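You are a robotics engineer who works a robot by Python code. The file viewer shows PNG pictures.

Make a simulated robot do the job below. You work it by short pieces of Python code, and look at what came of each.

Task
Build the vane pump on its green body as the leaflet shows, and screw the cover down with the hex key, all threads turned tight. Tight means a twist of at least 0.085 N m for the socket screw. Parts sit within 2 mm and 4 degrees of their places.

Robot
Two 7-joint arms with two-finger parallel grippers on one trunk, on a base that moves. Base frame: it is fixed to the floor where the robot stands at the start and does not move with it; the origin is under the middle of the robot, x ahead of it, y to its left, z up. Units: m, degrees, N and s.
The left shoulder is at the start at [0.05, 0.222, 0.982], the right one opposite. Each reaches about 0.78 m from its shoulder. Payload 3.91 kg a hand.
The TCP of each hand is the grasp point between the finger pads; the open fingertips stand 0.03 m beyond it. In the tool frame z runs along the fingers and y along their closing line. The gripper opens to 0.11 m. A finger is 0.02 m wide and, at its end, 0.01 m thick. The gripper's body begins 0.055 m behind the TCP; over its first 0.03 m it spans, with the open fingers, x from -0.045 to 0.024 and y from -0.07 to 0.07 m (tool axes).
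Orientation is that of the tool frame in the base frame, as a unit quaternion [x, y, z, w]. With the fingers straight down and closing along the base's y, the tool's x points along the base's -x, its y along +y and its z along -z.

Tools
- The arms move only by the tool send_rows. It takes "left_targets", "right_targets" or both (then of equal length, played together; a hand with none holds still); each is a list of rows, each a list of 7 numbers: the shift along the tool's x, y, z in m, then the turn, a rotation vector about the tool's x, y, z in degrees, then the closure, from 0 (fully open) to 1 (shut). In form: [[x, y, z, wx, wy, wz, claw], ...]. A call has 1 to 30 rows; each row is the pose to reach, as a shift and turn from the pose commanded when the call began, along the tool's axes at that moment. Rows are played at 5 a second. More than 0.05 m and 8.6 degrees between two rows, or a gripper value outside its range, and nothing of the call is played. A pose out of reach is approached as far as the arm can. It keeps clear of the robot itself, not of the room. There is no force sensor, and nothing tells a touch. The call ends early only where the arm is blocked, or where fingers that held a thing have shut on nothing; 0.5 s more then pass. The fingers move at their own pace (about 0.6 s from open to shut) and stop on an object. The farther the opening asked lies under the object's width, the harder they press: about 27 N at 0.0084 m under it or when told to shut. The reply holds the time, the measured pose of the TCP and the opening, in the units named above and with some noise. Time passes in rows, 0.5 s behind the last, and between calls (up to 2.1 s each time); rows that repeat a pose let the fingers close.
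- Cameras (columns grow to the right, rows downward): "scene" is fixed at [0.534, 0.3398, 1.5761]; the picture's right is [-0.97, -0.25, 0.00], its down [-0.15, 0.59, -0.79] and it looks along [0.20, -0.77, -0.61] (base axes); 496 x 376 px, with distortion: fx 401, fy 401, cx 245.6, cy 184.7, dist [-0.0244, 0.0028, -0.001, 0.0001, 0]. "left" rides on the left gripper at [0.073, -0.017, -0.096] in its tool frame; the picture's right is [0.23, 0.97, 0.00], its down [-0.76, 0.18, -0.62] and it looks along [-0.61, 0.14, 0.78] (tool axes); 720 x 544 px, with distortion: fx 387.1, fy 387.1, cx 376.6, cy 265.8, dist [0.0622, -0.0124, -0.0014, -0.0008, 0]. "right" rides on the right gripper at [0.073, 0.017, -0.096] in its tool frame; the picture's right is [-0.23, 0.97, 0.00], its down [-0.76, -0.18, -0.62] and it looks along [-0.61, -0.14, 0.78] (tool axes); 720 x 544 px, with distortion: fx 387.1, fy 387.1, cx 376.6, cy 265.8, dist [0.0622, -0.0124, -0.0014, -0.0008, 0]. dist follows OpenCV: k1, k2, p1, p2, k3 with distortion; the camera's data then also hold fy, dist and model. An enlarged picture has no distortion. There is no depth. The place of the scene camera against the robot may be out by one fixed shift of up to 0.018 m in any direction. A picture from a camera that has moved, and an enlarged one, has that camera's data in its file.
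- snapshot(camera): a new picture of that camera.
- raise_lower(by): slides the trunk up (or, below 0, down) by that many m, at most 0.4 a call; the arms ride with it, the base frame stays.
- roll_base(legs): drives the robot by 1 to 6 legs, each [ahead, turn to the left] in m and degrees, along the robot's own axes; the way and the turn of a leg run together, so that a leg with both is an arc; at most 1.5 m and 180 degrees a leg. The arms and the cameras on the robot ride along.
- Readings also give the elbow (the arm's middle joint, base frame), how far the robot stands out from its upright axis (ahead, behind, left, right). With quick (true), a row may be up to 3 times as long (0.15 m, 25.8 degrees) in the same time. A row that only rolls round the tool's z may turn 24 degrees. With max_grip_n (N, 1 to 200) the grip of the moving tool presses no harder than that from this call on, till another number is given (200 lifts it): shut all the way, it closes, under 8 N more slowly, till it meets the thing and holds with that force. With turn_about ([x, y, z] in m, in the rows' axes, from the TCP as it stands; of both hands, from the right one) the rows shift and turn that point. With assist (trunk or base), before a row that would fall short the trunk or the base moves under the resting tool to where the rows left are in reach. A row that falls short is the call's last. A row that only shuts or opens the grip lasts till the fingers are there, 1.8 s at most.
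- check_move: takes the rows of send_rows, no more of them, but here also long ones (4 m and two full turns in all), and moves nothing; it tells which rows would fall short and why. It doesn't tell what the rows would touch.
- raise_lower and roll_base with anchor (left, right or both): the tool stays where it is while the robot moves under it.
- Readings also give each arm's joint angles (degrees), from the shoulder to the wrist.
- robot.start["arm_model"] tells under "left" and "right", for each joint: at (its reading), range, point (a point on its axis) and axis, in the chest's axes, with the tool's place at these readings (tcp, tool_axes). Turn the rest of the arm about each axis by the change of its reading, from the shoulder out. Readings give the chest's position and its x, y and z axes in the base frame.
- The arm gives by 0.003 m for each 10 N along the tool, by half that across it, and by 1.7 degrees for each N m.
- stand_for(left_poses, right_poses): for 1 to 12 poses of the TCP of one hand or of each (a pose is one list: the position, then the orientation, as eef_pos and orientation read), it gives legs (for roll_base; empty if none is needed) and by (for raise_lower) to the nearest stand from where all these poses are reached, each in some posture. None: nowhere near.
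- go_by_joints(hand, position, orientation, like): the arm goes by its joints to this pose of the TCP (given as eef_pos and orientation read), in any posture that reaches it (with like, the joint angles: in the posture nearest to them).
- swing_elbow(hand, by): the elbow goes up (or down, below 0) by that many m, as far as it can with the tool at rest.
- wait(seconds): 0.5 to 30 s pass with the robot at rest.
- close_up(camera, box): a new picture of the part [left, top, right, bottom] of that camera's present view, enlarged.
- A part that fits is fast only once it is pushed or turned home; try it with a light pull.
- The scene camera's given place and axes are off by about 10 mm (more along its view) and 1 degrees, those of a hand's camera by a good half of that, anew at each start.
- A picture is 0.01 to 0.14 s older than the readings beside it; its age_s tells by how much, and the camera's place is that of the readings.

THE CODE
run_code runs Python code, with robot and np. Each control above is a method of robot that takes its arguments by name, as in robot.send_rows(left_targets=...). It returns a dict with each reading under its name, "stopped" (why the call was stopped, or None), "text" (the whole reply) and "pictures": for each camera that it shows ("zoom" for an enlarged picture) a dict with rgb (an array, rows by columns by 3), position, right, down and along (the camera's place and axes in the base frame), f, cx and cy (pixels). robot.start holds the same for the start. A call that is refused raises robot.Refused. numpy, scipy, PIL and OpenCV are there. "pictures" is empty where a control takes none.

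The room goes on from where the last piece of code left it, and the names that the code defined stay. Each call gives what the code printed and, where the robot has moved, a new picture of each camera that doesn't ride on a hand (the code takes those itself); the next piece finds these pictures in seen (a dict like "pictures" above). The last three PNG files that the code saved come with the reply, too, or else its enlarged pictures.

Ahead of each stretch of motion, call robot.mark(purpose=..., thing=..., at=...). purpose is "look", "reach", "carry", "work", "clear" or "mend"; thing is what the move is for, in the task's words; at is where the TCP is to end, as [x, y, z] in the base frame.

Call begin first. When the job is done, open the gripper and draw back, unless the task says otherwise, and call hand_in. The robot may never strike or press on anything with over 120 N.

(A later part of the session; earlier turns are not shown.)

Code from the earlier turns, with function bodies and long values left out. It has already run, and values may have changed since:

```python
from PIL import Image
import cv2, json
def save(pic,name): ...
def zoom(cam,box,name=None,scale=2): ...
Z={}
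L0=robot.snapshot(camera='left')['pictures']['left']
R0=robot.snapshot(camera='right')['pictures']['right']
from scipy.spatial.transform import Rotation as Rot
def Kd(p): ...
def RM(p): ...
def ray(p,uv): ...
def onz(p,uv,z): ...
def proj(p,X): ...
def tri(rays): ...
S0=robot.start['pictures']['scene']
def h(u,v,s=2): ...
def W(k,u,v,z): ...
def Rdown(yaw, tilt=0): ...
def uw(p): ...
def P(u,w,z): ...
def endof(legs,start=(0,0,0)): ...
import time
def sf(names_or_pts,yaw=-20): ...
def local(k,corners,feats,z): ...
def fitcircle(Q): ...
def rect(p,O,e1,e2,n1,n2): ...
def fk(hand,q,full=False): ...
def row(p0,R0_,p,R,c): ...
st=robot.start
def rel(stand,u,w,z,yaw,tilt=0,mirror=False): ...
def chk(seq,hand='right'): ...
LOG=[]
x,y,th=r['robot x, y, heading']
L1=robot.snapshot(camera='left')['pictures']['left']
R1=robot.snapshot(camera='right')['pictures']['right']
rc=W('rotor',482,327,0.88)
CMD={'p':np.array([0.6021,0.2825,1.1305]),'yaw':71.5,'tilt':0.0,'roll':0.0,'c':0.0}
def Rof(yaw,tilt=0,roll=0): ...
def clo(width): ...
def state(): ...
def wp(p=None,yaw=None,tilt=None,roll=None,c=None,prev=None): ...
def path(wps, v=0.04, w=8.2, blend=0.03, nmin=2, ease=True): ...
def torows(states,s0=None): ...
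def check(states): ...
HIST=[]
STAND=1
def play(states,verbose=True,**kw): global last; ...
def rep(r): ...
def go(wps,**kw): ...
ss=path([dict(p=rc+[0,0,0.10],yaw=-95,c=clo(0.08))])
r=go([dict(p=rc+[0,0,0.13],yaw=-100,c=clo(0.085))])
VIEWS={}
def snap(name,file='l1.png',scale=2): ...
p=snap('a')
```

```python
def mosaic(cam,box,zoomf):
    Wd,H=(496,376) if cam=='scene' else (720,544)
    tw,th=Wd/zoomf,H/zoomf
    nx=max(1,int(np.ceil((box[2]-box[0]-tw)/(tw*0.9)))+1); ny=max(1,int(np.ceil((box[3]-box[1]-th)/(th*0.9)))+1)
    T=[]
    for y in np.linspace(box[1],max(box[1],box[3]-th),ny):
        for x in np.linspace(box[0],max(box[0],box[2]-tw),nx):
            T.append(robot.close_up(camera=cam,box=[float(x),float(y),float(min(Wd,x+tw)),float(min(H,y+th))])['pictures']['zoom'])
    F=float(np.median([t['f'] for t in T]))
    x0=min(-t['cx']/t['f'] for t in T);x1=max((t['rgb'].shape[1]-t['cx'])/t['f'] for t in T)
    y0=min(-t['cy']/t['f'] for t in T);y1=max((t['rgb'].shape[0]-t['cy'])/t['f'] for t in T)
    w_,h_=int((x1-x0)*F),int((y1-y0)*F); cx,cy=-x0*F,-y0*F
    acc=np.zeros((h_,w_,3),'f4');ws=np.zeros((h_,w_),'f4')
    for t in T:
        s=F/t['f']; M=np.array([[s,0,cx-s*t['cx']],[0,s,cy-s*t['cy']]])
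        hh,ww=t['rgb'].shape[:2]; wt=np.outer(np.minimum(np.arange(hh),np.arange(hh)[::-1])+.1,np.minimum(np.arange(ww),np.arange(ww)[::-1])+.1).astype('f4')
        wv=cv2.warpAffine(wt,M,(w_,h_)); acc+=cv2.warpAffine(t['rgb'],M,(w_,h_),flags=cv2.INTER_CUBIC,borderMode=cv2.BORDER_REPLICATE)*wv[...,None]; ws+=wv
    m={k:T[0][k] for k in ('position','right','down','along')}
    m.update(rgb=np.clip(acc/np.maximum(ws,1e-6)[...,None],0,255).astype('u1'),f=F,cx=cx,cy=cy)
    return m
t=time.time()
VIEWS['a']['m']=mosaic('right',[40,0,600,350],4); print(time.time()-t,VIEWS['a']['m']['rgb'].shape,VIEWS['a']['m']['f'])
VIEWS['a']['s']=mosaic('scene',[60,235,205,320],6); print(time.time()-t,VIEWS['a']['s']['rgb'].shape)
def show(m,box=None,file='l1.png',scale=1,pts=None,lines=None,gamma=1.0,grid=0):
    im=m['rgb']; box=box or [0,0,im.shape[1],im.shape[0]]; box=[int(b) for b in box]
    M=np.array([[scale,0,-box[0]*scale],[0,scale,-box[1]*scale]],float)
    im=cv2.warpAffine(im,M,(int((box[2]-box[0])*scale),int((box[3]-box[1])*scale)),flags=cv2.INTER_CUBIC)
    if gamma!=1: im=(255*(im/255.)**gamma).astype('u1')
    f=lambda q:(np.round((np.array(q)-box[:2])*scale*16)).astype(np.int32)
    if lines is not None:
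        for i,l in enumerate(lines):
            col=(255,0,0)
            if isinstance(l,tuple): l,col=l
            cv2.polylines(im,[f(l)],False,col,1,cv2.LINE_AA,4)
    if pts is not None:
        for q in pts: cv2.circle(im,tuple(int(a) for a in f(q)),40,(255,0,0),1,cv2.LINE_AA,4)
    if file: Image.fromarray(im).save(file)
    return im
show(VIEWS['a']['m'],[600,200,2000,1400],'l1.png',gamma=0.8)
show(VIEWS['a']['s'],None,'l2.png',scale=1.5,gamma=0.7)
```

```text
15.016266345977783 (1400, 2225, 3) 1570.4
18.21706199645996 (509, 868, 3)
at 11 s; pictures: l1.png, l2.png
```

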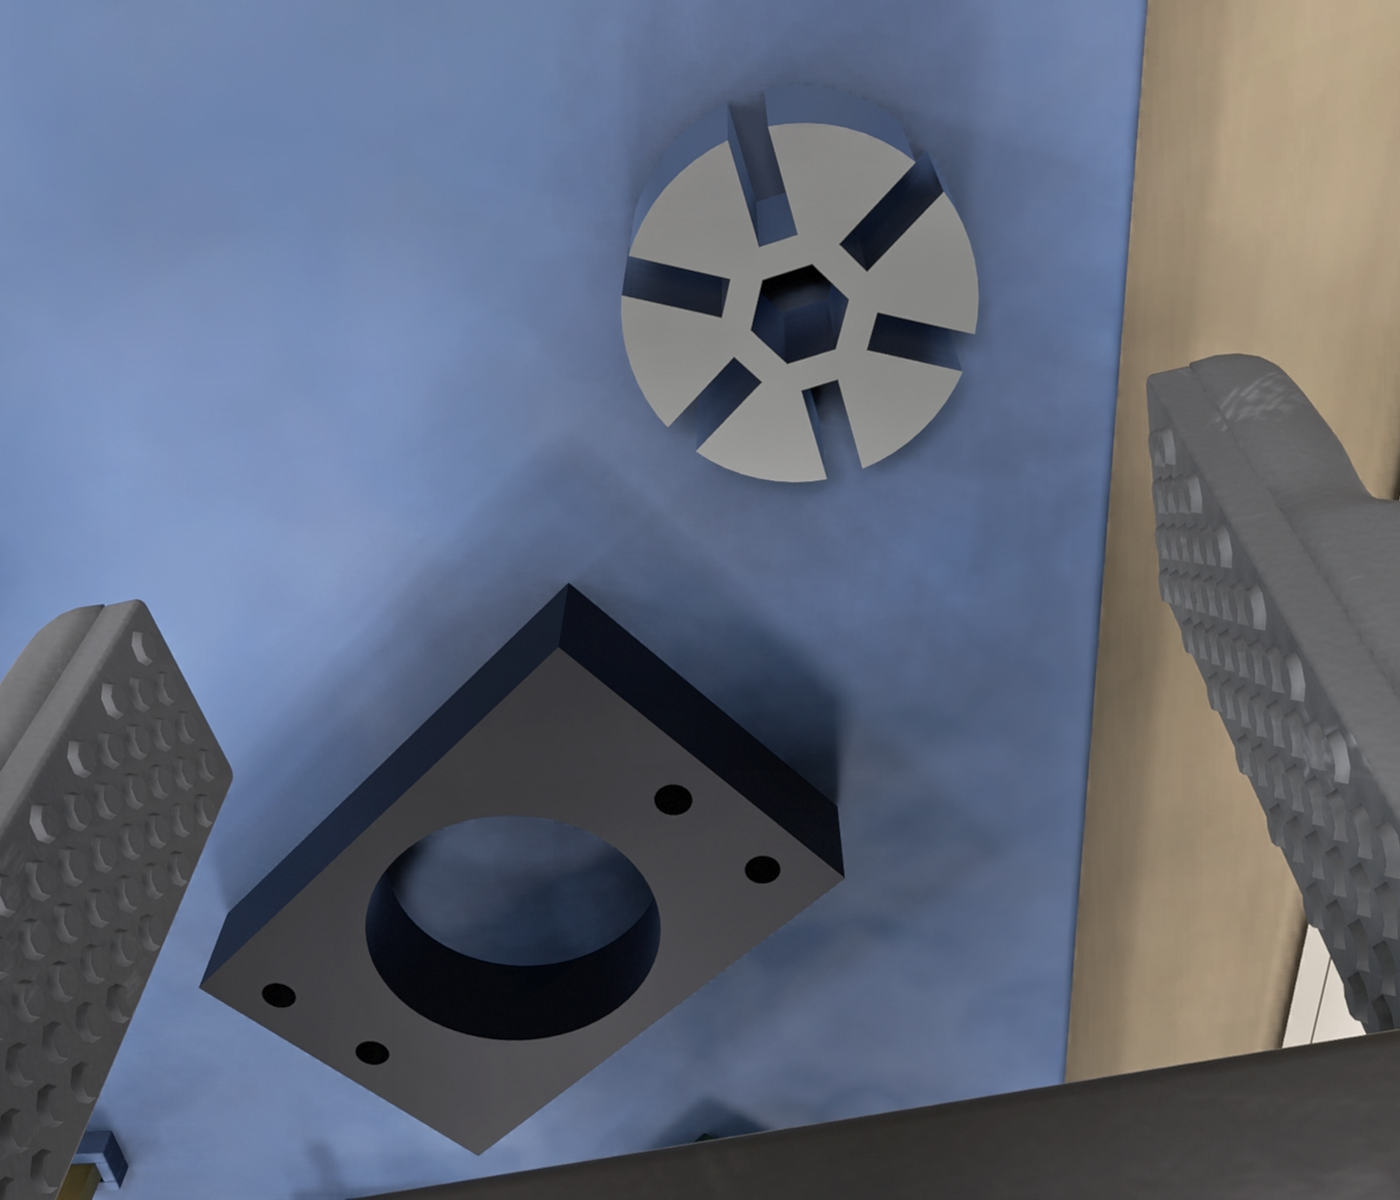

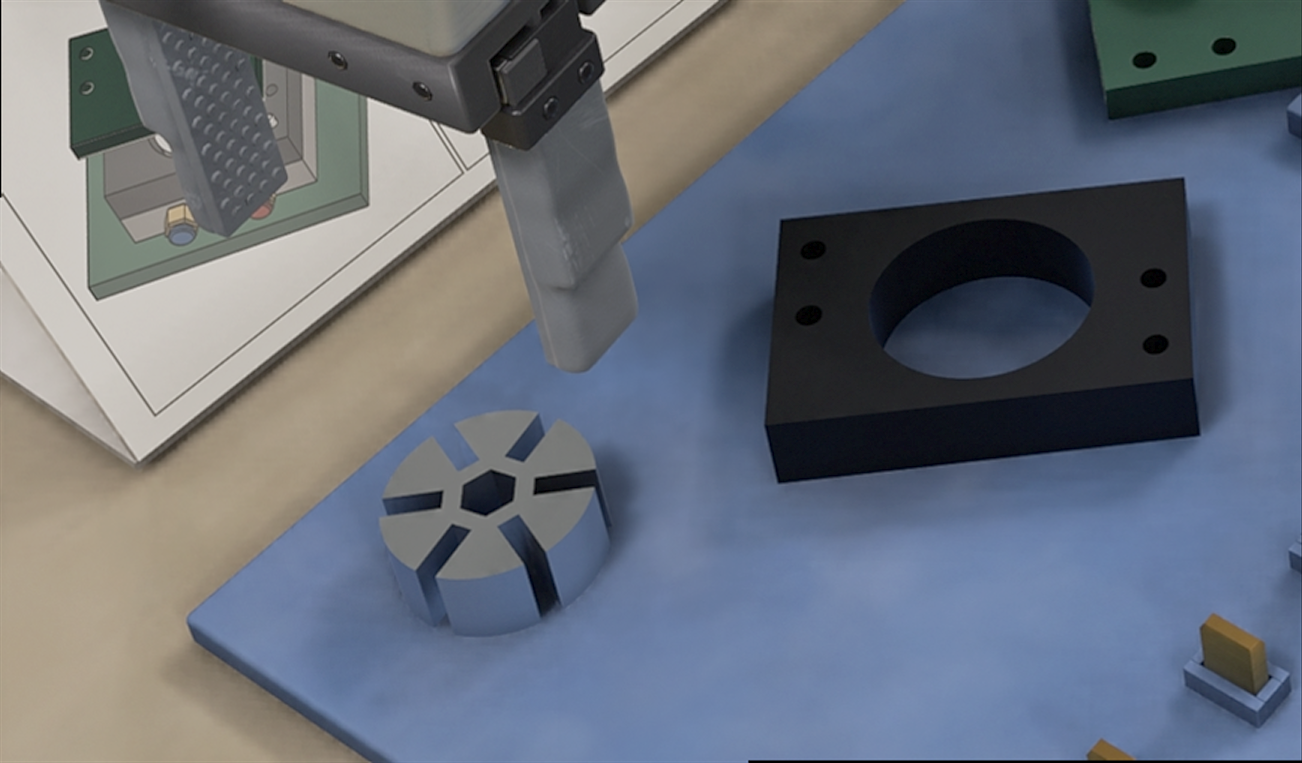

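```python
from scipy.ndimage import map_coordinates, gaussian_filter1d
def seg(a,b,n,m=0.12):
    a=np.array(a,float);b=np.array(b,float);t=np.linspace(m,1-m,n)[:,None]
    return np.c_[a+(b-a)*t,np.tile((b-a)/np.linalg.norm(b-a),(n,1))]
def arc(c,rx,ry,n,a0=0,a1=360):
    t=np.radians(np.linspace(a0,a1,n,endpoint=(a1-a0)<360))
    T=np.c_[-rx*np.sin(t),ry*np.cos(t),0*t];T/=np.linalg.norm(T,axis=1)[:,None]
    return np.c_[c[0]+rx*np.cos(t),c[1]+ry*np.sin(t),c[2]+0*t,T]
def rz(E,a):
    c,s=np.cos(np.radians(a)),np.sin(np.radians(a));M=np.array([[c,s,0],[-s,c,0],[0,0,1]]); return np.c_[E[:,:3]@M,E[:,3:]@M]
# models in mm, origin at the centre of the top face
def m_rotor(d):
    R,af,sw,ri=d; ro=np.sqrt(R*R-sw*sw/4); e=af/2/np.sqrt(3)
    E=np.vstack([seg([af/2,-e,0],[af/2,e,0],3,.25),seg([ri,-sw/2,0],[ri,sw/2,0],3,.25),seg([ri,sw/2,0],[ro,sw/2,0],5),seg([ri,-sw/2,0],[ro,-sw/2,0],5),arc([0,0,0],R,R,6,10,50)])
    return np.vstack([rz(E,60*k) for k in range(6)])
def rectE(L,Wd,z,n=12):
    C=[[L/2,Wd/2,z],[-L/2,Wd/2,z],[-L/2,-Wd/2,z],[L/2,-Wd/2,z]]
    return np.vstack([seg(C[i],C[(i+1)%4],n,.06) for i in range(4)])
def m_ring(d):
    L,Wd,hx,hy,r1,r2,a,b=d
    return np.vstack([rectE(L,Wd,0),arc([hx,0,0],r1,r1,10),arc([-hx,0,0],r1,r1,10),arc([hx,-hy,0],r2,r2,10),arc([-hx,hy,0],r2,r2,10),arc([0,0,0],a,b,30)])
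MODEL={'rotor':m_rotor,'ring':m_ring}
PAR={};PRI={}
def par(k,v,sig=None):
    PAR[k]=np.array(v,float)
    if sig is not None: PRI[k]=(np.array(v,float),np.array(sig,float)*np.ones(len(v)))
par('d_rotor',[25,11,5,9.5]);par('d_ring',[102,66,42,22,3.3,3.3,28.5,26])
par('he',np.zeros(6),[4,4,4,.5,.5,.5]);par('sc',np.zeros(6),[12,12,12,1,1,1])
# nominal hand-eye from the reported data
a_=np.array([-0.073,-0.017,0.096]);a_/=np.linalg.norm(a_)
for nm,pp,qq in (('R0',R0,st['right_orientation']),('R1',R1,LOG[1]['right_orientation']),('a',VIEWS['a']['pic'],VIEWS['a']['read']['right_orientation'])):
    print(nm,(Rot.from_quat(qq).as_matrix().T@RM(pp)).T.ravel())
print(a_)
HE_R=Rot.from_matrix([Rot.from_quat(qq).as_matrix().T@RM(pp) for pp,qq in ((R0,st['right_orientation']),(R1,LOG[1]['right_orientation']),(VIEWS['a']['pic'],VIEWS['a']['read']['right_orientation']))]).mean().as_matrix()
HE_t=np.array([73.,17,-96])
m=VIEWS['a']['m']
for uv in [(138,598),(234,772),(1147,375),(1162,592)]:
    v=HE_R@np.array([(uv[0]+600-m['cx'])/m['f'],(uv[1]+200-m['cy'])/m['f'],1])
    y=np.sign(v[1])*42.65
    print('tip at z=30',HE_t+v*126/v[2],' at y',HE_t+v*(y-17)/v[1])
print(tri([ray(m,(1400,514)),ray(Z['rotor'],h(482,327))]))
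for a,b in [((559,648),(143,534)),((845,878),(167,208)),((478,1155),(806,141)),((199,987),(821,459))]:
    print(tri([ray(m,(a[0]+600,a[1]+200)),ray(Z['ring'],h(*b))]))
```

```text
R0 [-0.2259  0.9742  0.0009 -0.7629 -0.1764 -0.622  -0.6058 -0.1412  0.783 ]
R1 [-0.2281  0.9736  0.0014 -0.7621 -0.1777 -0.6225 -0.6059 -0.1431  0.7826]
a [-0.2269  0.9739 -0.0003 -0.7618 -0.1777 -0.6229 -0.6067 -0.1411  0.7823]
[-0.5994 -0.1396  0.7882]
tip at z=30 [ 16.9576 -51.1784  30.    ]  at y [ 23.968  -42.65    14.2387]
tip at z=30 [ -2.9402 -50.7781  30.    ]  at y [  6.1666 -42.65    14.8899]
tip at z=30 [17.2038 39.1868 30.    ]  at y [ 8.4946 42.65   49.6674]
tip at z=30 [-3.4406 39.1804 30.    ]  at y [-15.3979  42.65    49.7097]
(array([ 0.9466, -0.1194,  0.8686]), [np.float64(0.0014953439824493086), np.float64(0.001495343982449391)])
(array([ 0.8887, -0.1534,  0.8731]), [np.float64(0.0027641066169369925), np.float64(0.0027641066169370033)])
(array([ 0.9157, -0.2176,  0.8733]), [np.float64(0.004155815400622138), np.float64(0.004155815400622245)])
(array([ 0.8173, -0.2546,  0.8779]), [np.float64(0.004512451380816299), np.float64(0.004512451380816409)])
(array([ 0.7906, -0.1912,  0.8777]), [np.float64(0.003493462723999548), np.float64(0.0034934627239996212)])
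at 11 s; pictures: none, as the robot has not moved
```

```python
def rv(x): return Rot.from_rotvec(np.radians(x)).as_matrix()
def toolpose(view,Pm):
    V=VIEWS[view]; s=V['cmd']; d=Pm['t_'+view]; b=Pm['b_%d'%V['stand']]
    if 'Rc' not in V: V['Rc']=Rof(*s[3:6]).as_matrix()
    c=STANDC[V['stand']]; Rb=rv(b[3:])
    return Rb@(s[:3]*1e3-c)+c+b[:3]+d[:3], rv(d[3:])@Rb@V['Rc']
STANDC={1:np.array([602.1,282.5,1130.5])}
SC_R=RM(S0);SC_t=np.array(S0['position'])*1e3
def campose(cam,Pm):
    if cam=='scene': return SC_t+Pm['sc'][:3], rv(Pm['sc'][3:])@SC_R
    t,R=toolpose(cam,Pm); return t+R@(HE_t+Pm['he'][:3]), R@rv(Pm['he'][3:])@HE_R
def Rz_(a):
    c,s=np.cos(np.radians(a)),np.sin(np.radians(a)); return np.array([[c,-s,0],[s,c,0],[0,0,1.]])
def objpose(obj,Pm):
    if isinstance(obj,tuple):   # (grip name or None, view): fixed in the tool
        t,R=toolpose(obj[1],Pm)
        if obj[0] is None: return t,R
        g=Pm[obj[0]]; return t+R@g[:3], R@rv(g[3:])@GR[obj[0]]
    o=Pm[obj]
    return o[:3],(Rz_(o[3]) if len(o)==4 else rv([o[4],o[5],0])@Rz_(o[3]))
GR={}
def pj(m,cam,obj,X,Pm):
    t,R=objpose(obj,Pm) if obj is not None else (np.zeros(3),np.eye(3)); c,Rc=campose(cam,Pm)
    Xc=(np.atleast_2d(X)@R.T+t-c)@Rc
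    return Xc[:,:2]/Xc[:,2:]*m['f']+[m['cx'],m['cy']]
OBS={}
def mod(model,Pm): return MODEL[model](Pm.get('d_'+model))
def edges(key,m,cam,obj,model,rng=6,thr=2.0,sig=0.5,mask=None,gamma=0.6):
    E=mod(model,PAR); q=pj(m,cam,obj,E[:,:3],PAR); T=pj(m,cam,obj,E[:,:3]+0.05*E[:,3:],PAR)-q
    T/=np.linalg.norm(T,axis=1)[:,None]; N=np.c_[-T[:,1],T[:,0]]
    s=np.arange(-rng-3,rng+3.01,0.25); prof=0
    for a in (-1.5,-.5,.5,1.5):
        Q=q[:,None]+N[:,None]*s[None,:,None]+a*T[:,None]
        prof=prof+np.stack([map_coordinates(m['rgb'][...,c],[Q[...,1],Q[...,0]],order=1,output=float) for c in range(3)],-1)/4
    g=np.linalg.norm(gaussian_filter1d(prof,3.5,axis=1,order=1),axis=2)*4
    g2=g*np.exp(-0.5*(s/(rng*0.8))**2); g2[:,np.abs(s)>rng]=0
    pk=(g>=np.roll(g,1,1))&(g>=np.roll(g,-1,1)); g2=g2*pk
    i=g2.argmax(1); ok=(g[np.arange(len(i)),i]>thr)&(g2.max(1)>0)
    H,Wd=m['rgb'].shape[:2]; ok&=(q[:,0]>10)&(q[:,1]>10)&(q[:,0]<Wd-10)&(q[:,1]<H-10)
    if mask is not None: ok&=mask(E,q)
    OBS[key]=dict(kind='e',m=m,cam=cam,obj=obj,model=model,idx=np.where(ok)[0],q=(q+N*s[i][:,None])[ok],N=N[ok],sig=sig,args=dict(thr=thr,sig=sig,mask=mask))
def reedge(keys,rng):
    for k in keys:
        o=OBS[k]
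        if o['kind']=='e': edges(k,o['m'],o['cam'],o['obj'],o['model'],rng,**o['args'])
def points(key,m,cam,obj,X,q,sig=1.5):
    OBS[key]=dict(kind='p',m=m,cam=cam,obj=obj,X=X,q=np.array(q,float),sig=sig)
def res1(o,Pm):
    if o['kind']=='e':
        return ((pj(o['m'],o['cam'],o['obj'],mod(o['model'],Pm)[o['idx'],:3],Pm)-o['q'])*o['N']).sum(1)
    if o['kind']=='f': return np.atleast_1d(o['f'](Pm))
    X=o['X'](Pm) if callable(o['X']) else np.array(o['X'],float)
    return (pj(o['m'],o['cam'],o['obj'],X,Pm)-o['q']).ravel()
class Tr(dict):
    def __init__(s,d): super().__init__(d); s.used=set()
    def __getitem__(s,k): s.used.add(k); return dict.__getitem__(s,k)
    def get(s,k,d=None): s.used.add(k); return dict.get(s,k,d)
SD={}
def solve(free=None,keys=None,it=8,quiet=False):
    keys=list(OBS) if keys is None else keys
    dep={}
    for k in keys:
        t=Tr(PAR); res1(OBS[k],t); dep[k]=t.used
    used=set().union(*dep.values())
    free=[k for k in (PAR if free is None else free) if k in used]
    off=dict(zip(free,np.cumsum([0]+[len(PAR[k]) for k in free]))); n=sum(len(PAR[k]) for k in free)
    for itn in range(it):
        A=np.eye(n)*1e-6;b=np.zeros(n)
        for k in keys:
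            o=OBS[k]; fs=[f for f in free if f in dep[k]]
            if not fs: continue
            r=res1(o,PAR); J=[];ix=[]
            if len(r)==0: continue
            for f in fs:
                for j in range(len(PAR[f])):
                    PAR[f][j]+=1e-4; J.append((res1(o,PAR)-r)/1e-4); PAR[f][j]-=1e-4; ix.append(off[f]+j)
            J=np.array(J).T; sc=max(1.5*np.mean(o['sig']),2*np.median(np.abs(r)))
            wt=(1/(1+(r/sc)**2) if o['kind']=='e' else np.ones(len(r)))/np.array(o['sig'])**2
            A[np.ix_(ix,ix)]+=J.T@(J*wt[:,None]); b[ix]+=J.T@(wt*r)
        for f in free:
            if f in PRI:
                ix=off[f]+np.arange(len(PAR[f])); A[ix,ix]+=1/PRI[f][1]**2; b[ix]+=(PAR[f]-PRI[f][0])/PRI[f][1]**2
        dx=-np.linalg.solve(A,b)
        for f in free: PAR[f]+=dx[off[f]:off[f]+len(PAR[f])]
        if np.abs(dx).max()<2e-3: break
    C=np.sqrt(np.diag(np.linalg.inv(A)))
    for f in free: SD[f]=C[off[f]:off[f]+len(PAR[f])]
    if not quiet:
        for f in free: print(f,np.round(PAR[f],2),'+-',np.round(SD[f],2))
        print({k:(len(res1(OBS[k],PAR)),round(float(np.median(np.abs(res1(OBS[k],PAR)))),2)) for k in keys if any(f in dep[k] for f in free)})
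def addview(v): par('t_'+v,np.zeros(6),[.4,.4,.4,.1,.1,.1])
par('b_1',np.zeros(6),[.7,.7,.7,.05,.05,.1]); addview('a')
par('rotor0',[946,-119,872,24.4]);par('ring0',[853,-204,875,-157.4])
par('tip',[0,9.6,0,30],[1,.5,.3,.7])
def tipX(width,which):
    return lambda Pm:np.array([[Pm['tip'][0]+sx*Pm['tip'][1],sy*(width/2+Pm['tip'][2]),Pm['tip'][3]] for sx,sy in which])
o_=np.array([600,200])
points('a_tip',m,'a',(None,'a'),tipX(85.3,[(1,-1),(-1,-1),(1,1),(-1,1)]),np.array([(140,597),(235,775),(1147,374),(1162,595)])+o_,3)
ringC=lambda Pm:np.array([[sx*Pm['d_ring'][0]/2,sy*Pm['d_ring'][1]/2,0] for sx,sy in [(-1,-1),(-1,1),(1,1),(1,-1)]])
points('a_ring',m,'a','ring0',ringC,np.array([(559,648),(845,878),(478,1155),(199,987)])+o_)
points('s_ring',Z['ring'],'scene','ring0',ringC,[h(*b) for b in [(143,534),(167,208),(806,141),(821,459)]])
points('a_rotor',m,'a','rotor0',[[0,0,0]],[(1400,514)])
points('s_rotor',Z['rotor'],'scene','rotor0',[[0,0,0]],[h(482,327)])
solve()
```

```text
d_ring [105.55  68.61  42.    22.     3.3    3.3   28.5   26.  ] +- [   1.76    1.23 1000.   1000.   1000.   1000.   1000.   1000.  ]
he [-9.57  4.18  5.86 -0.18  0.08 -0.12] +- [1.23 0.99 1.17 0.34 0.31 0.22]
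sc [ 2.94 -1.72  4.06 -0.48 -0.29 -0.21] +- [9.07 9.09 9.71 0.47 0.4  0.36]
b_1 [-0.01  0.01 -0.01  0.   -0.    0.  ] +- [0.7  0.7  0.7  0.05 0.05 0.1 ]
t_a [-0.    0.   -0.    0.01 -0.    0.  ] +- [0.4 0.4 0.4 0.1 0.1 0.1]
rotor0 [ 951.51 -126.69  878.97   24.4 ] +- [   1.3     2.15    4.69 1000.  ]
ring0 [ 859.76 -213.88  878.62 -157.67] +- [2.32 3.26 4.34 0.26]
tip [ 0.61  9.83  0.13 29.83] +- [0.97 0.15 0.29 0.69]
{'a_tip': (8, 1.14), 'a_ring': (8, 0.16), 's_ring': (8, 0.12), 'a_rotor': (2, 0.02), 's_rotor': (2, 0.04)}
at 11 s; pictures: none, as the robot has not moved
```

```python
ms=VIEWS['a']['s']
for rng in (8,4,2.5):
    edges('a_ring',m,'a','ring0','ring',rng);edges('a_rotor',m,'a','rotor0','rotor',rng)
    edges('s_ring',Z['ring'],'scene','ring0','ring',min(rng,4),thr=1);edges('s_rotor',Z['rotor'],'scene','rotor0','rotor',min(rng,4))
    solve(quiet=rng>3)
def overlay(m,items,file='l1.png',scale=None,pad=40,gamma=0.7,box=None):
    Q=np.vstack([pj(m,cam,obj,(mod(model,PAR) if isinstance(model,str) else np.array(model))[:,:3],PAR) for cam,obj,model in items])
    if box is None:
        box=[max(0,Q[:,0].min()-pad),max(0,Q[:,1].min()-pad),min(m['rgb'].shape[1],Q[:,0].max()+pad),min(m['rgb'].shape[0],Q[:,1].max()+pad)]
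    box=[int(b) for b in box]
    if scale is None: scale=min(4,1200/(box[2]-box[0]),1000/(box[3]-box[1]))
    im=show(m,box,None,scale,gamma=gamma)
    for q in Q: cv2.circle(im,tuple(int(a) for a in np.round((q-box[:2])*scale*16)),20,(255,0,0),-1,cv2.LINE_AA,4)
    Image.fromarray(im).save(file); print(file,'box',box,'scale',round(scale,3))
overlay(m,[('a','ring0','ring'),('a','rotor0','rotor')])
overlay(ms,[('scene','ring0','ring'),('scene','rotor0','rotor'),('scene',(None,'a'),tipX(85.3,[(1,-1),(-1,-1),(1,1),(-1,1)])(PAR))],'l2.png')
```

```text
d_rotor [25.49 12.64  5.57 10.77] +- [0.41 0.2  0.09 0.17]
d_ring [105.95  69.27  43.79  22.4    3.34   3.24  28.74  26.79] +- [1.69 1.11 0.7  0.36 0.06 0.06 0.46 0.43]
he [-10.1    3.44   5.31  -0.45   0.38  -0.23] +- [1.09 0.44 1.11 0.12 0.12 0.18]
sc [ 0.16  2.82 -2.21 -0.86 -0.45 -0.18] +- [7.24 6.62 7.64 0.08 0.06 0.22]
b_1 [-0.   -0.01  0.01  0.01 -0.01  0.  ] +- [0.7  0.7  0.7  0.05 0.05 0.1 ]
t_a [-0.   -0.    0.    0.02 -0.02  0.  ] +- [0.4 0.4 0.4 0.1 0.1 0.1]
rotor0 [ 951.73 -127.21  876.01   24.46] +- [1.17 1.94 3.97 0.22]
ring0 [ 859.79 -214.53  876.32 -157.62] +- [2.18 3.03 3.96 0.22]
tip [ 0.61  9.82  0.14 29.83] +- [0.97 0.15 0.29 0.69]
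{'a_tip': (8, 1.31), 'a_ring': (118, 0.03), 's_ring': (118, 0.04), 'a_rotor': (132, 0.01), 's_rotor': (131, 0.01)}
l1.png box [776, 282, 1618, 1386] scale 0.906
l2.png box [106, 75, 835, 426] scale 1.646
at 11 s; pictures: l1.png, l2.png
```

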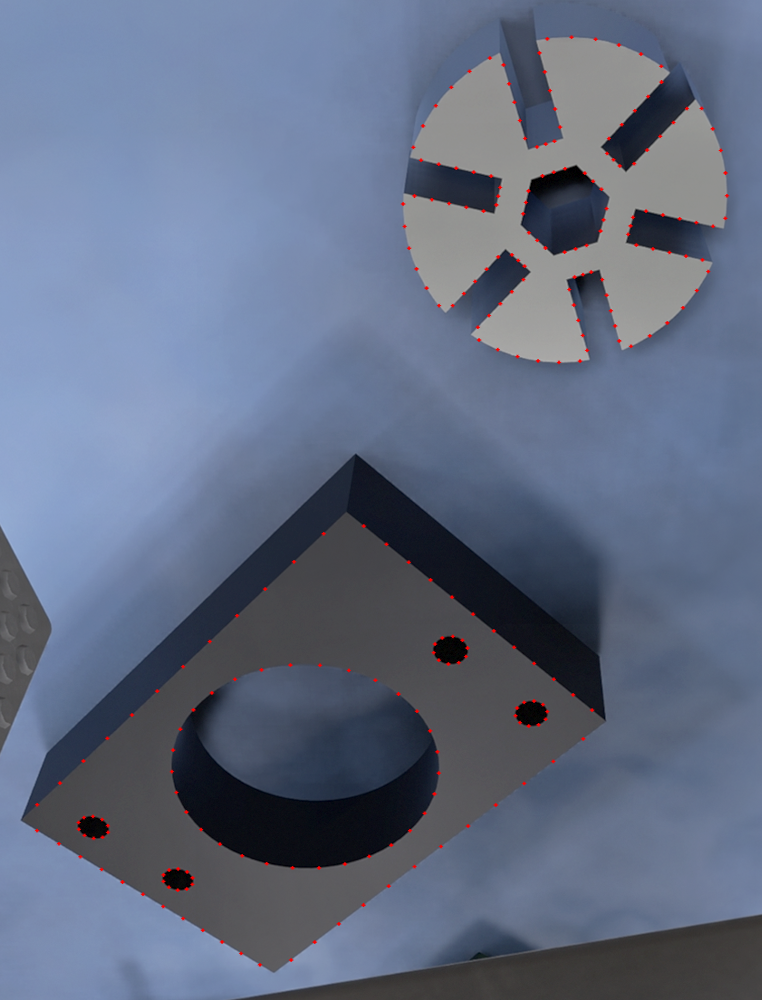

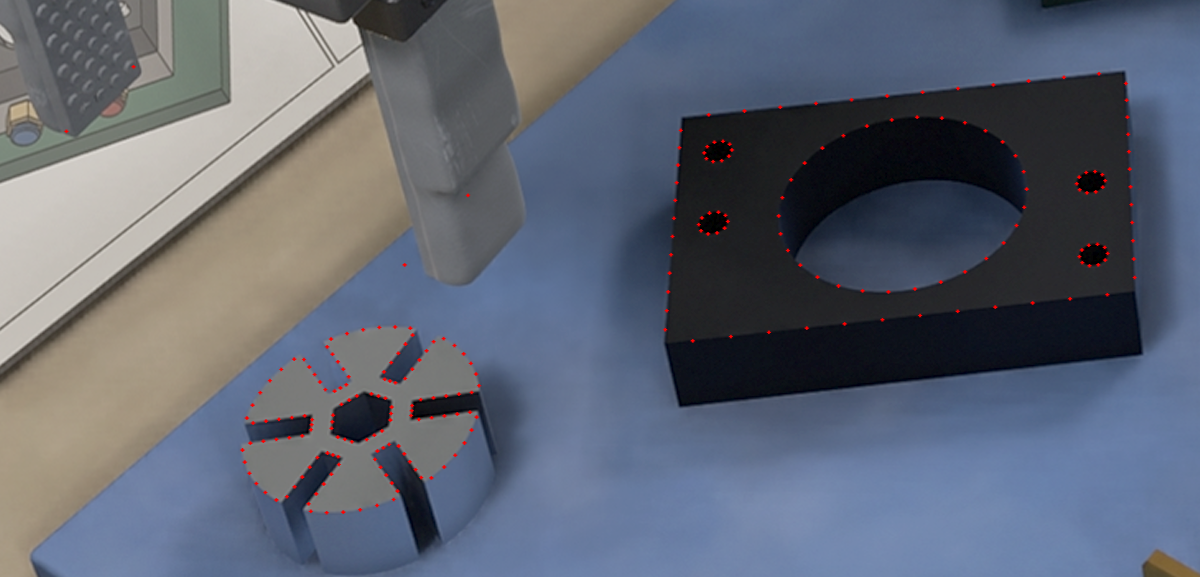

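```python
def edges(key,m,cam,obj,model,rng=6,thr=2.0,sig=0.5,mask=None):
    E=mod(model,PAR); q=pj(m,cam,obj,E[:,:3],PAR); T=pj(m,cam,obj,E[:,:3]+0.05*E[:,3:6],PAR)-q
    T/=np.linalg.norm(T,axis=1)[:,None]; N=np.c_[-T[:,1],T[:,0]]
    s=np.arange(-rng-3,rng+3.01,0.25); prof=0
    for a in (-1.5,-.5,.5,1.5):
        Q=q[:,None]+N[:,None]*s[None,:,None]+a*T[:,None]
        prof=prof+np.stack([map_coordinates(m['rgb'][...,c],[Q[...,1],Q[...,0]],order=1,output=float) for c in range(3)],-1)/4
    g=np.linalg.norm(gaussian_filter1d(prof,3.5,axis=1,order=1),axis=2)*4
    g2=g*np.exp(-0.5*(s/(rng*0.8))**2); g2[:,np.abs(s)>rng]=0
    pk=(g>=np.roll(g,1,1))&(g>=np.roll(g,-1,1)); g2=g2*pk
    i=np.clip(g2.argmax(1),1,len(s)-2); n=np.arange(len(i)); ok=(g[n,i]>thr)&(g2.max(1)>0)
    den=g[n,i-1]-2*g[n,i]+g[n,i+1]; ds=np.clip(0.5*(g[n,i-1]-g[n,i+1])/np.where(np.abs(den)<1e-9,-1e-9,den),-.5,.5)*0.25
    H,Wd=m['rgb'].shape[:2]; ok&=(q[:,0]>10)&(q[:,1]>10)&(q[:,0]<Wd-10)&(q[:,1]<H-10)
    if mask is not None: ok&=mask(E,q)
    OBS[key]=dict(kind='e',m=m,cam=cam,obj=obj,model=model,idx=np.where(ok)[0],q=(q+N*(s[i]+ds)[:,None])[ok],N=N[ok],sig=sig,args=dict(thr=thr,sig=sig,mask=mask))
points('as_tip',ms,'scene',(None,'a'),tipX(85.3,[(1,1),(-1,1),(1,-1)]),np.array([(75,138),(142,71),(425,275)])/1.646+[106,75],1.5)
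reedge(list(OBS),2.5); solve()
ro=PAR['rotor0']
r=go([dict(p=ro[:3]/1e3+[0,0,0.055],yaw=ro[3]-150,c=clo(0.074))])
p=snap('b'); addview('b')
VIEWS['b']['m']=mb=mosaic('right',[40,0,600,350],4)
VIEWS['b']['s']=mosaic('scene',[75,245,160,320],6)
overlay(mb,[('b','ring0','ring'),('b','rotor0','rotor'),('b',(None,'b'),tipX(last['right_gripper_width']*1e3,[(1,-1),(-1,-1),(1,1),(-1,1)])(PAR))],box=[700,200,2100,1400],scale=1)
show(VIEWS['b']['s'],None,'l2.png',2,gamma=.7);
```

```text
d_rotor [24.78 12.29  5.42 10.47] +- [0.18 0.09 0.04 0.08]
d_ring [102.99  67.34  42.57  21.78   3.25   3.15  27.94  26.05] +- [0.73 0.48 0.3  0.16 0.03 0.03 0.2  0.19]
he [-9.72  3.64  4.61 -0.44  0.38 -0.19] +- [1.07 0.42 1.04 0.12 0.12 0.16]
sc [ 13.03  -7.18 -14.85  -0.89  -0.45  -0.22] +- [3.27 3.63 4.23 0.07 0.06 0.21]
b_1 [-0.04  0.02  0.05  0.   -0.01  0.  ] +- [0.7  0.7  0.7  0.05 0.05 0.1 ]
t_a [-0.01  0.01  0.02  0.02 -0.03  0.01] +- [0.4 0.4 0.4 0.1 0.1 0.1]
rotor0 [ 952.4  -124.74  883.09   24.42] +- [1.11 1.43 1.5  0.21]
ring0 [ 862.98 -209.56  883.41 -157.66] +- [1.37 1.62 1.51 0.21]
tip [ 0.64  9.84  0.37 29.81] +- [0.97 0.14 0.27 0.69]
{'a_tip': (8, 1.21), 'a_ring': (118, 0.07), 's_ring': (118, 0.1), 'a_rotor': (132, 0.06), 's_rotor': (131, 0.05), 'as_tip': (6, 0.28)}
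t 12.9 cmd [   0.9524   -0.1247    0.9381 -125.5845    0.        0.    ] err mm [-0.1  1.4 -0.3] deg [0.1  0.05 0.1 ] w 0.0744 q [47.3, 129.9, -76.2, 77.3, -59.2, 76.9, -35.8] trunk 1.0601
l1.png box [700, 200, 2100, 1400] scale 1
at 13 s; pictures: scene, l1.png, l2.png
```

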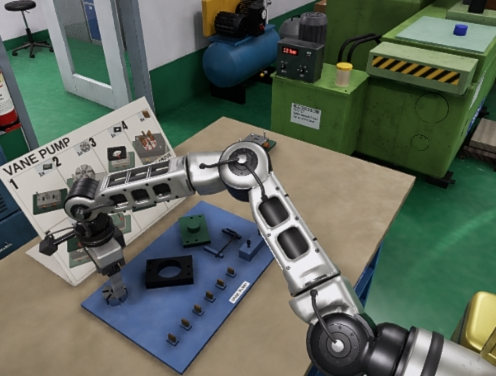

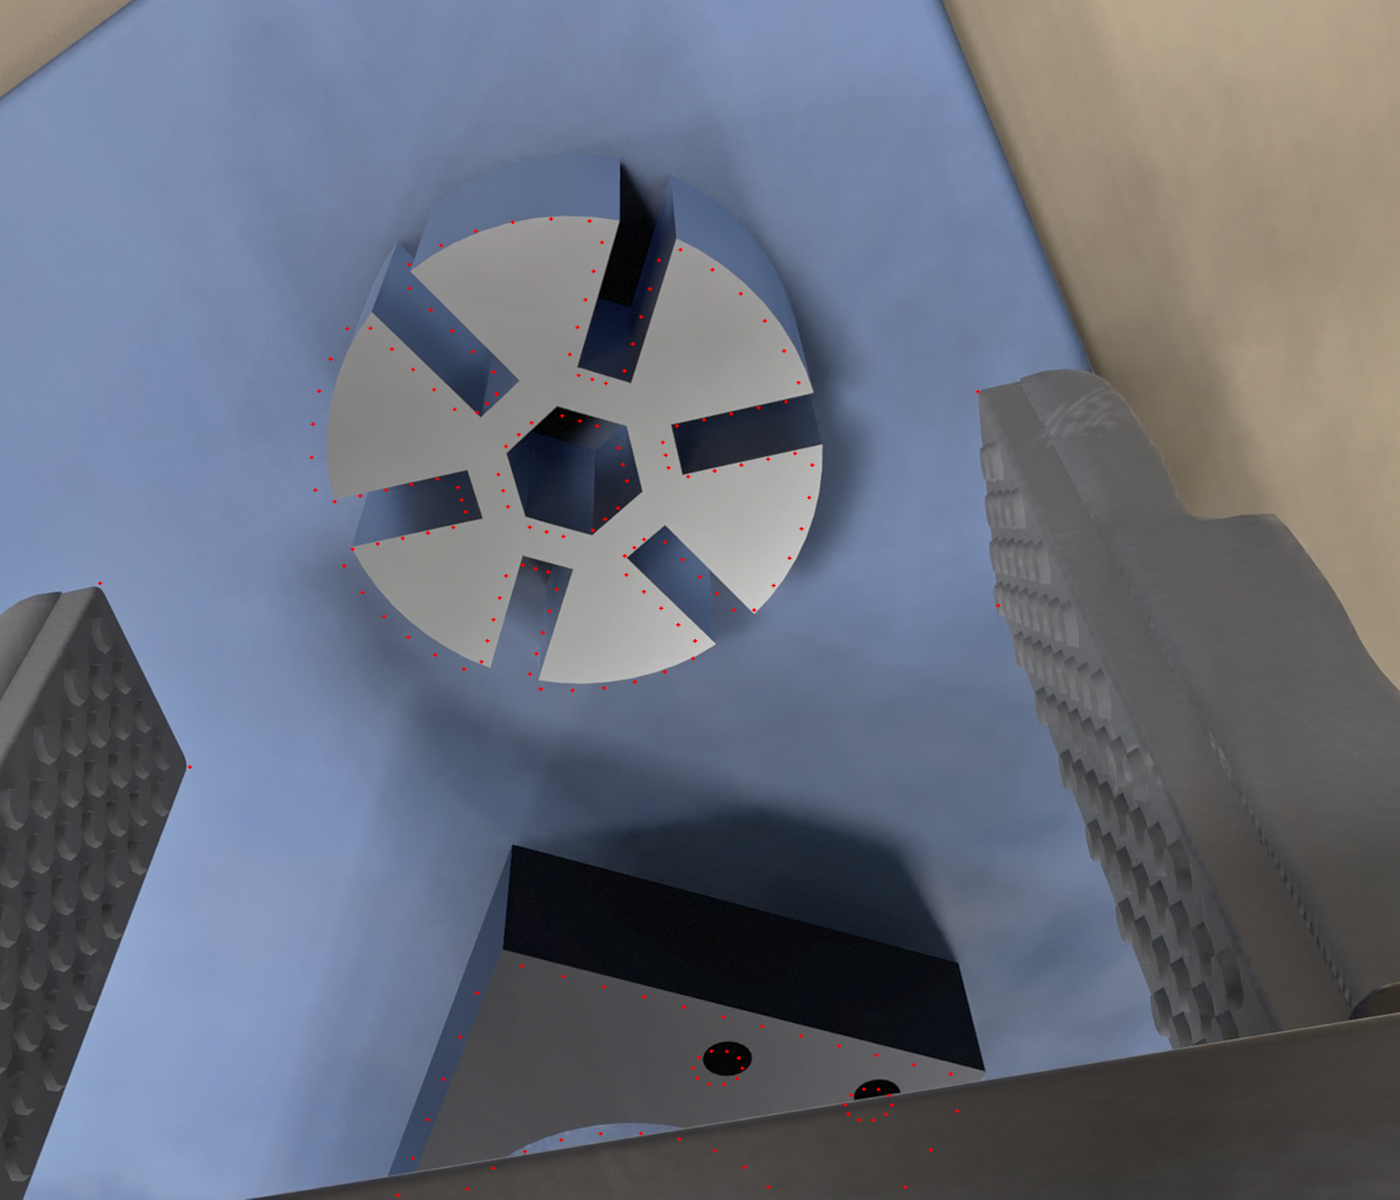

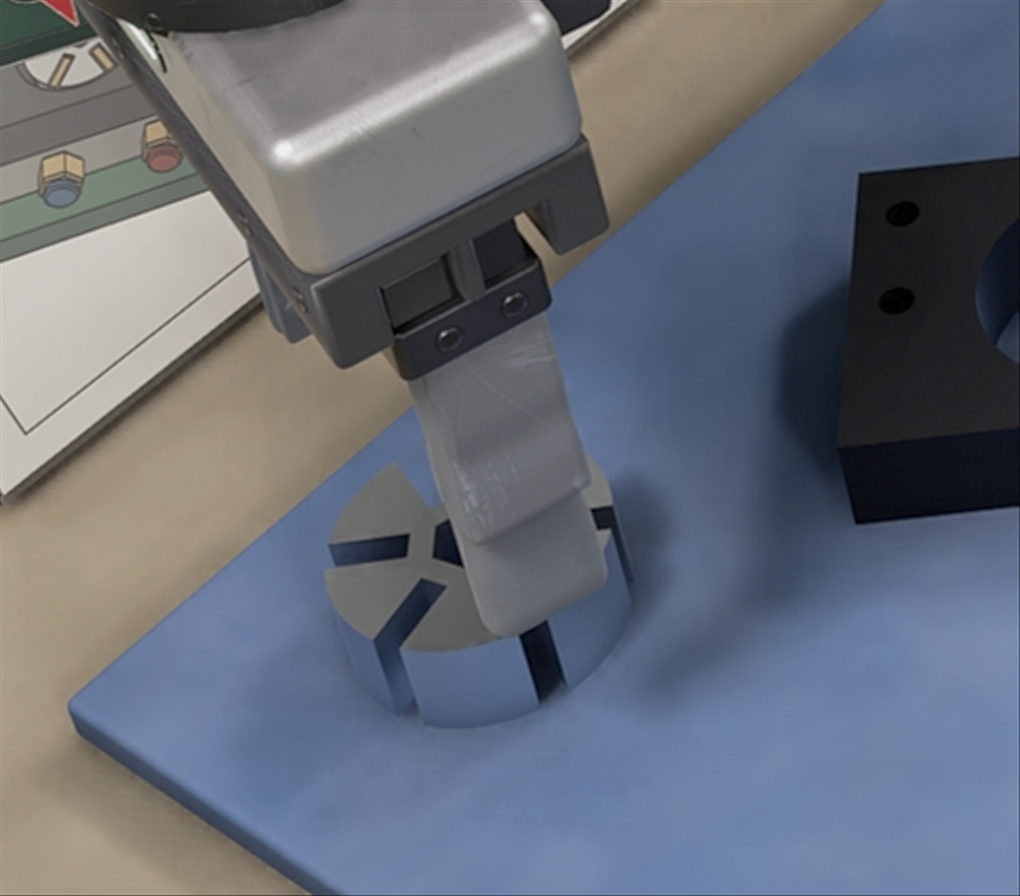

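```python
n1=(np.array([950,1397])-[mb['cx'],mb['cy']])/mb['f'];n2=(np.array([2100,1215])-[mb['cx'],mb['cy']])/mb['f']
def fingerhulls(m,cam,view,width):
    Hs=[]
    for sy in (-1,1):
        X=[[sx*11,sy*(width/2+dy),z] for sx in(-1,1) for dy,z in ((-0.5,30.5),(10,30.5),(-.5,-50),(20,-50),(17,8))]
        Hs.append(cv2.convexHull(pj(m,cam,(None,view),np.array(X,float),PAR).astype('f4')))
    return Hs
def handmask(m,view,cam=None,extra=None):
    cam=cam or view
    width=VIEWS[view]['read']['right_gripper_width']*1e3
    def f(E,q):
        ok=np.ones(len(q),bool)
        if cam!='scene':
            n=(q-[m['cx'],m['cy']])/m['f']; ok=n[:,1]<n1[1]+(n[:,0]-n1[0])*(n2[1]-n1[1])/(n2[0]-n1[0])-0.006
        for Hh in fingerhulls(m,cam,view,width): ok&=np.array([cv2.pointPolygonTest(Hh,(float(a),float(b)),True)<-3 for a,b in q])
        if extra is not None: ok&=extra(E,q)
        return ok
    return f
def addread(v):
    V=VIEWS[v]; pr=np.array(V['read']['right_eef_pos'])*1e3; Rr=Rot.from_quat(V['read']['right_orientation']).as_matrix()
    Rc=RM(V['pic'])@HE_R.T; pc=np.array(V['pic']['position'])*1e3
    def f(Pm):
        t,R=toolpose(v,Pm); a=R@Rr.T; b=R@Rc.T
        return np.r_[t-pr,t+R@HE_t-pc,np.degrees([a[2,1],a[0,2],a[1,0]]),np.degrees([b[2,1],b[0,2],b[1,0]])]
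    OBS[v+'_read']=dict(kind='f',f=f,sig=np.r_[[.8]*6,[.13]*6])
addread('a');addread('b')
points('b_rotor',mb,'b','rotor0',[[0,0,0]],[(1274,671)])
points('b_ring',mb,'b','ring0',lambda Pm:ringC(Pm)[:2],[(1203,1149),(1685,1271)])
points('b_tip',mb,'b',(None,'b'),tipX(74.4,[(1,-1),(-1,-1),(1,1),(-1,1)]),np.array([(99,584),(189,767),(978,391),(996,606)])+[700,200],3)
solve(quiet=True)
for rng in (6,2.5):
    edges('b_ring',mb,'b','ring0','ring',rng,mask=handmask(mb,'b'));edges('b_rotor',mb,'b','rotor0','rotor',rng)
    solve(quiet=rng>3)
print(res1(OBS['a_read'],PAR),res1(OBS['b_read'],PAR))
def cray(m,cam,uv):
    c,Rc=campose(cam,PAR); v=Rc@np.array([(uv[0]-m['cx'])/m['f'],(uv[1]-m['cy'])/m['f'],1]); return c,v/np.linalg.norm(v)
def conz(m,cam,uv,z):
    o,v=cray(m,cam,uv); return o+v*(z-o[2])/v[2]
def height(m,cam,top,bot,z):
    X=conz(m,cam,top,z); return X[2]-tri([(X,np.array([0,0,1.])),cray(m,cam,bot)])[0][2]
print('ring h',height(mb,'b',(1203,1149),(1213,1045),PAR['ring0'][2]),height(Z['ring'],'scene',h(143,534),h(163,625),PAR['ring0'][2]),'rotor h',height(mb,'b',(1320,421),(1320,360),PAR['rotor0'][2]))
```

```text
d_rotor [25.06 12.44  5.49 10.58] +- [0.12 0.06 0.03 0.05]
d_ring [104.16  68.11  43.05  22.03   3.29   3.18  28.26  26.35] +- [0.5  0.33 0.21 0.11 0.02 0.02 0.14 0.13]
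he [-9.61  4.11  3.86 -0.35  0.26 -0.14] +- [0.82 0.28 0.91 0.07 0.06 0.13]
sc [ 7.33 -2.74 -9.17 -0.9  -0.42 -0.14] +- [2.39 2.65 3.11 0.07 0.06 0.14]
b_1 [-0.94  0.66  0.14  0.04 -0.02  0.05] +- [0.48 0.47 0.47 0.04 0.04 0.06]
t_a [-0.2  -0.22 -0.52  0.06 -0.13  0.12] +- [0.31 0.28 0.32 0.06 0.06 0.06]
rotor0 [ 951.75 -124.94  880.93   24.52] +- [0.48 0.75 0.96 0.14]
ring0 [ 861.48 -210.92  881.25 -157.55] +- [0.67 0.87 0.97 0.14]
tip [-0.    9.93  0.68 29.85] +- [0.74 0.11 0.2  0.69]
t_b [-0.11  0.43  0.57  0.06  0.03 -0.03] +- [0.31 0.29 0.32 0.06 0.06 0.06]
{'a_tip': (8, 1.52), 'a_ring': (118, 0.07), 's_ring': (118, 0.09), 'a_rotor': (132, 0.07), 's_rotor': (131, 0.05), 'as_tip': (6, 0.44), 'a_read': (12, 0.2), 'b_read': (12, 0.07), 'b_rotor': (132, 0.08), 'b_ring': (34, 0.06), 'b_tip': (8, 0.58)}
[ 0.3953 -0.6055  0.9627  0.5539 -0.3438 -0.3424 -0.0491  0.0249 -0.0114  0.0002  0.0629 -0.0145] [-0.5304  0.0875  0.8306  0.772   0.0135 -1.5914  0.001  -0.0414 -0.0749 -0.0664  0.0051 -0.0257]
ring h 21.606745144820707 21.529467016834246 rotor h 21.015201768073553
at 13 s; pictures: none, as the robot has not moved
```

```python
PRI['d_ring']=(np.array([104,68,43,22,3.3,3.2,28.2,26.3]),np.array([.05,.05,.05,.05,1,1,1,1]))
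solve(quiet=True); print(PAR['rotor0'],PAR['he'],PAR['sc'])
def yawof(R,near): 
    a=np.degrees(np.arctan2(-R[1,0],-R[0,0])); return a+360*np.round((near-a)/360)
def bias(v):
    t,R=toolpose(v,PAR); s=VIEWS[v]['cmd']; return t-s[:3]*1e3, Rot.from_matrix(R@Rof(*s[3:6]).as_matrix().T).as_rotvec(degrees=True)
bp,br=bias('b'); print(bp,br)
ro=PAR['rotor0']; tgt=(ro[:3]+[0,0,13]-bp)/1e3
go([dict(p=tgt,yaw=ro[3]-150-br[2],c=clo(0.066))],v=0.02)
def grip(c,**kw): return play([wp(c=c)],**kw)
grip(1.0)
p=snap('c',None); addview('c'); addread('c')
VIEWS['c']['m']=mc=mosaic('right',[200,80,560,340],4)
overlay(mc,[('c','rotor0','rotor'),('c','ring0','ring')],box=[0,0,mc['rgb'].shape[1],mc['rgb'].shape[0]])
```

```text
[ 951.7366 -124.9441  881.075    24.5219] [-9.7331  4.0873  4.0006 -0.3486  0.2584 -0.1354] [  7.8889  -3.5009 -10.054   -0.8947  -0.4249  -0.1336]
[-0.6375  1.5373  0.5947] [0.101  0.0121 0.0233]
t 14.5 cmd [   0.9524   -0.1265    0.8935 -125.5014    0.        0.    ] err mm [0.  1.8 0.4] deg [0.1  0.05 0.02] w 0.0653 q [49.5, 127.5, -83.1, 78.4, -59.9, 70.6, -35.8] trunk 1.0601
t 15.5 cmd [   0.9524   -0.1265    0.8935 -125.5014    0.        0.    ] err mm [0.2 1.7 0.5] deg [0.1  0.05 0.02] w 0.0494 q [49.5, 127.5, -83.1, 78.4, -59.9, 70.6, -35.8] trunk 1.0601
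l1.png box [0, 0, 1435, 1040] scale 0.836
at 16 s; pictures: scene, l1.png
```

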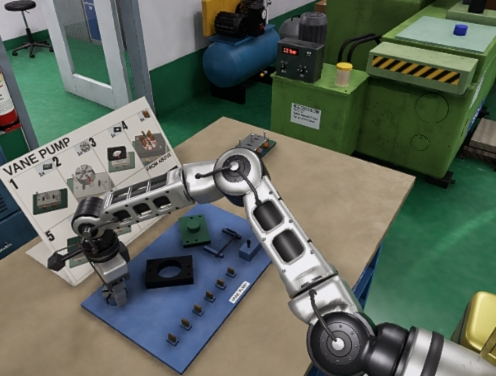

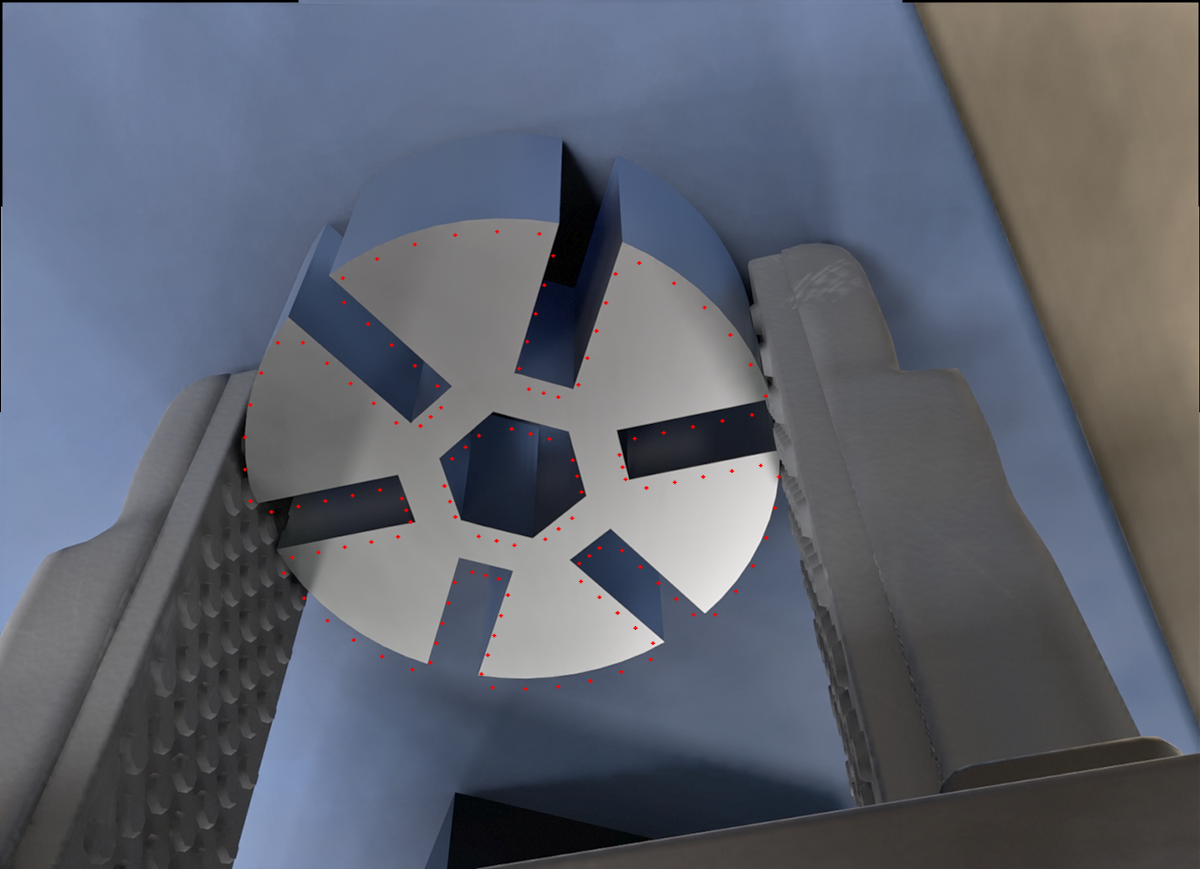

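```python
def newgrip(name,obj,view):
    t,R=toolpose(view,PAR); to,Ro=objpose(obj,PAR)
    GR[name]=R.T@Ro; par(name,np.r_[R.T@(to-t),0,0,0])
PAR['t_c'][:]=PAR['t_b']
newgrip('g_rotor','rotor0','c')
points('c_rotor',mc,'c',('g_rotor','c'),[[0,0,0]],[np.array([514,477])/0.836]); PRI['g_rotor']=(PAR['g_rotor'].copy(),np.array([3,3,.3,.1,.1,.1]))
solve(['g_rotor'],quiet=True); del PRI['g_rotor']
for rng in (8,3):
    edges('c_rotor',mc,'c',('g_rotor','c'),'rotor',rng); solve(['g_rotor'],quiet=rng>3)
print(rv(PAR['g_rotor'][3:])@GR['g_rotor'])
sb=VIEWS['b']['s']; ztray=PAR['rotor0'][2]-21
print('tray thick',height(sb,'scene',(69/2,707/2),(74/2,735/2),ztray))
zb=Z['body']
for zt_ in (ztray-8,):
    B=[conz(zb,'scene',h(*uv),zt_) for uv in [(108,494),(530,631),(872,299)]]
    print(B,np.linalg.norm(B[0]-B[1]),np.linalg.norm(B[2]-B[1]))
    hp=-height(zb,'scene',h(530,631),h(530,588),zt_); print('plate',hp)
    hb=-height(zb,'scene',h(515,501),h(515,415),zt_+hp); print('block',hb)
    C=np.array([conz(zb,'scene',h(*uv),zt_+hp+hb) for uv in [(239,333),(486,123),(752,199),(515,416)]]); print(C,C.mean(0),np.linalg.norm(C-np.roll(C,1,0),axis=1),uw(C.mean(0)/1e3))
for k,uv in (('v1',(719,65)),('v6',(253,592))): print(k,uw(conz(Z['vanes'],'scene',h(*uv),ztray+21)/1e3))
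print('ring',uw(PAR['ring0'][:3]/1e3))
def Sund(uv):
    K,d=Kd(S0); n=cv2.undistortPoints(np.array([[uv]],float),K,d)[0,0]; return n*S0['f']+[S0['cx'],S0['cy']]
print('edge',[uw(conz(S0,'scene',Sund(uv),ztray-8)/1e3) for uv in [(415,177),(362,270)]])
```

```text
g_rotor [ 1.05 -0.11 13.13 -0.03  0.03 -0.02] +- [0.02 0.01 0.04 0.05 0.05 0.02]
{'c_rotor': (132, 0.12)}
[[ 0.8662  0.4997  0.0008]
 [ 0.4997 -0.8662 -0.0018]
 [-0.0002  0.0019 -1.    ]]
tray thick 7.350685753654261
[array([ 881.8062, -732.0446,  852.075 ]), array([ 782.3866, -702.9318,  852.075 ]), array([ 739.1183, -851.192 ,  852.075 ])] 103.59437353357711 154.44494915519996
plate 10.612908210410751
block 21.143036489483734
[[ 857.7615 -752.003   883.831 ]
 [ 828.4728 -852.715   883.831 ]
 [ 763.8893 -833.9221  883.831 ]
 [ 793.2711 -733.9038  883.831 ]] [ 810.8487 -793.136   883.831 ] [ 66.982  104.8844  67.2622 104.2447] [ 1.033 -0.468  0.884]
v1 [0.768 0.018 0.881]
v6 [0.763 0.218 0.881]
ring [0.882 0.097 0.881]
edge [array([ 0.531, -0.617,  0.852]), array([ 0.528, -0.169,  0.852])]
at 16 s; pictures: none, as the robot has not moved
```

```python
zq=zoom('scene',[340,258,496,376],'l1.png')
x,y,th=last['robot x, y, heading']
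def inrobot(X): return Rz_(-th)@(X/1e3-[x,y,0])
for z in (200,300,400,600,900,1200): print(z,inrobot(conz(S0,'scene',Sund((470,300)),z)),inrobot(conz(S0,'scene',Sund((455,335)),z)))
# shelf/legs from the first right-hand picture with the corrected camera
Rt=Rot.from_quat(st['right_orientation']).as_matrix(); R0c=dict(R0); R0c['position']=np.array([0.356,-0.2368,1.05])+Rt@(HE_t+PAR['he'][:3])/1e3
M=Rt@rv(PAR['he'][3:])@HE_R; R0c.update(right=M[:,0],down=M[:,1],along=M[:,2])
print([uw(onz(R0c,uv,0)) for uv in [(160,32),(565,85)]],[uw(onz(R0c,uv,0.849)) for uv in [(0,178),(504,228)]])
print([uw(onz(R0c,uv,z)) for uv in [(0,84),(719,183)] for z in (0.5,0.6,0.7)])
```

```text
200 [-0.985   0.0498  0.2   ] [-0.7792  0.0283  0.2   ]
300 [-0.8845  0.0342  0.3   ] [-0.6938  0.0142  0.3   ]
400 [-0.7841  0.0185  0.4   ] [-0.6084  0.0002  0.4   ]
600 [-0.5832 -0.0128  0.6   ] [-0.4376 -0.028   0.6   ]
900 [-0.2819 -0.0598  0.9   ] [-0.1815 -0.0703  0.9   ]
1200 [ 0.0195 -0.1068  1.2   ] [ 0.0746 -0.1125  1.2   ]
[array([ 0.572, -0.611,  0.   ]), array([0.563, 0.442, 0.   ])] [array([ 0.526, -0.376,  0.849]), array([0.521, 0.034, 0.849])]
[array([ 0.577, -0.632,  0.5  ]), array([ 0.542, -0.549,  0.6  ]), array([ 0.506, -0.467,  0.7  ]), array([0.595, 0.536, 0.5  ]), array([0.557, 0.437, 0.6  ]), array([0.519, 0.337, 0.7  ])]
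at 16 s; pictures: l1.png
```

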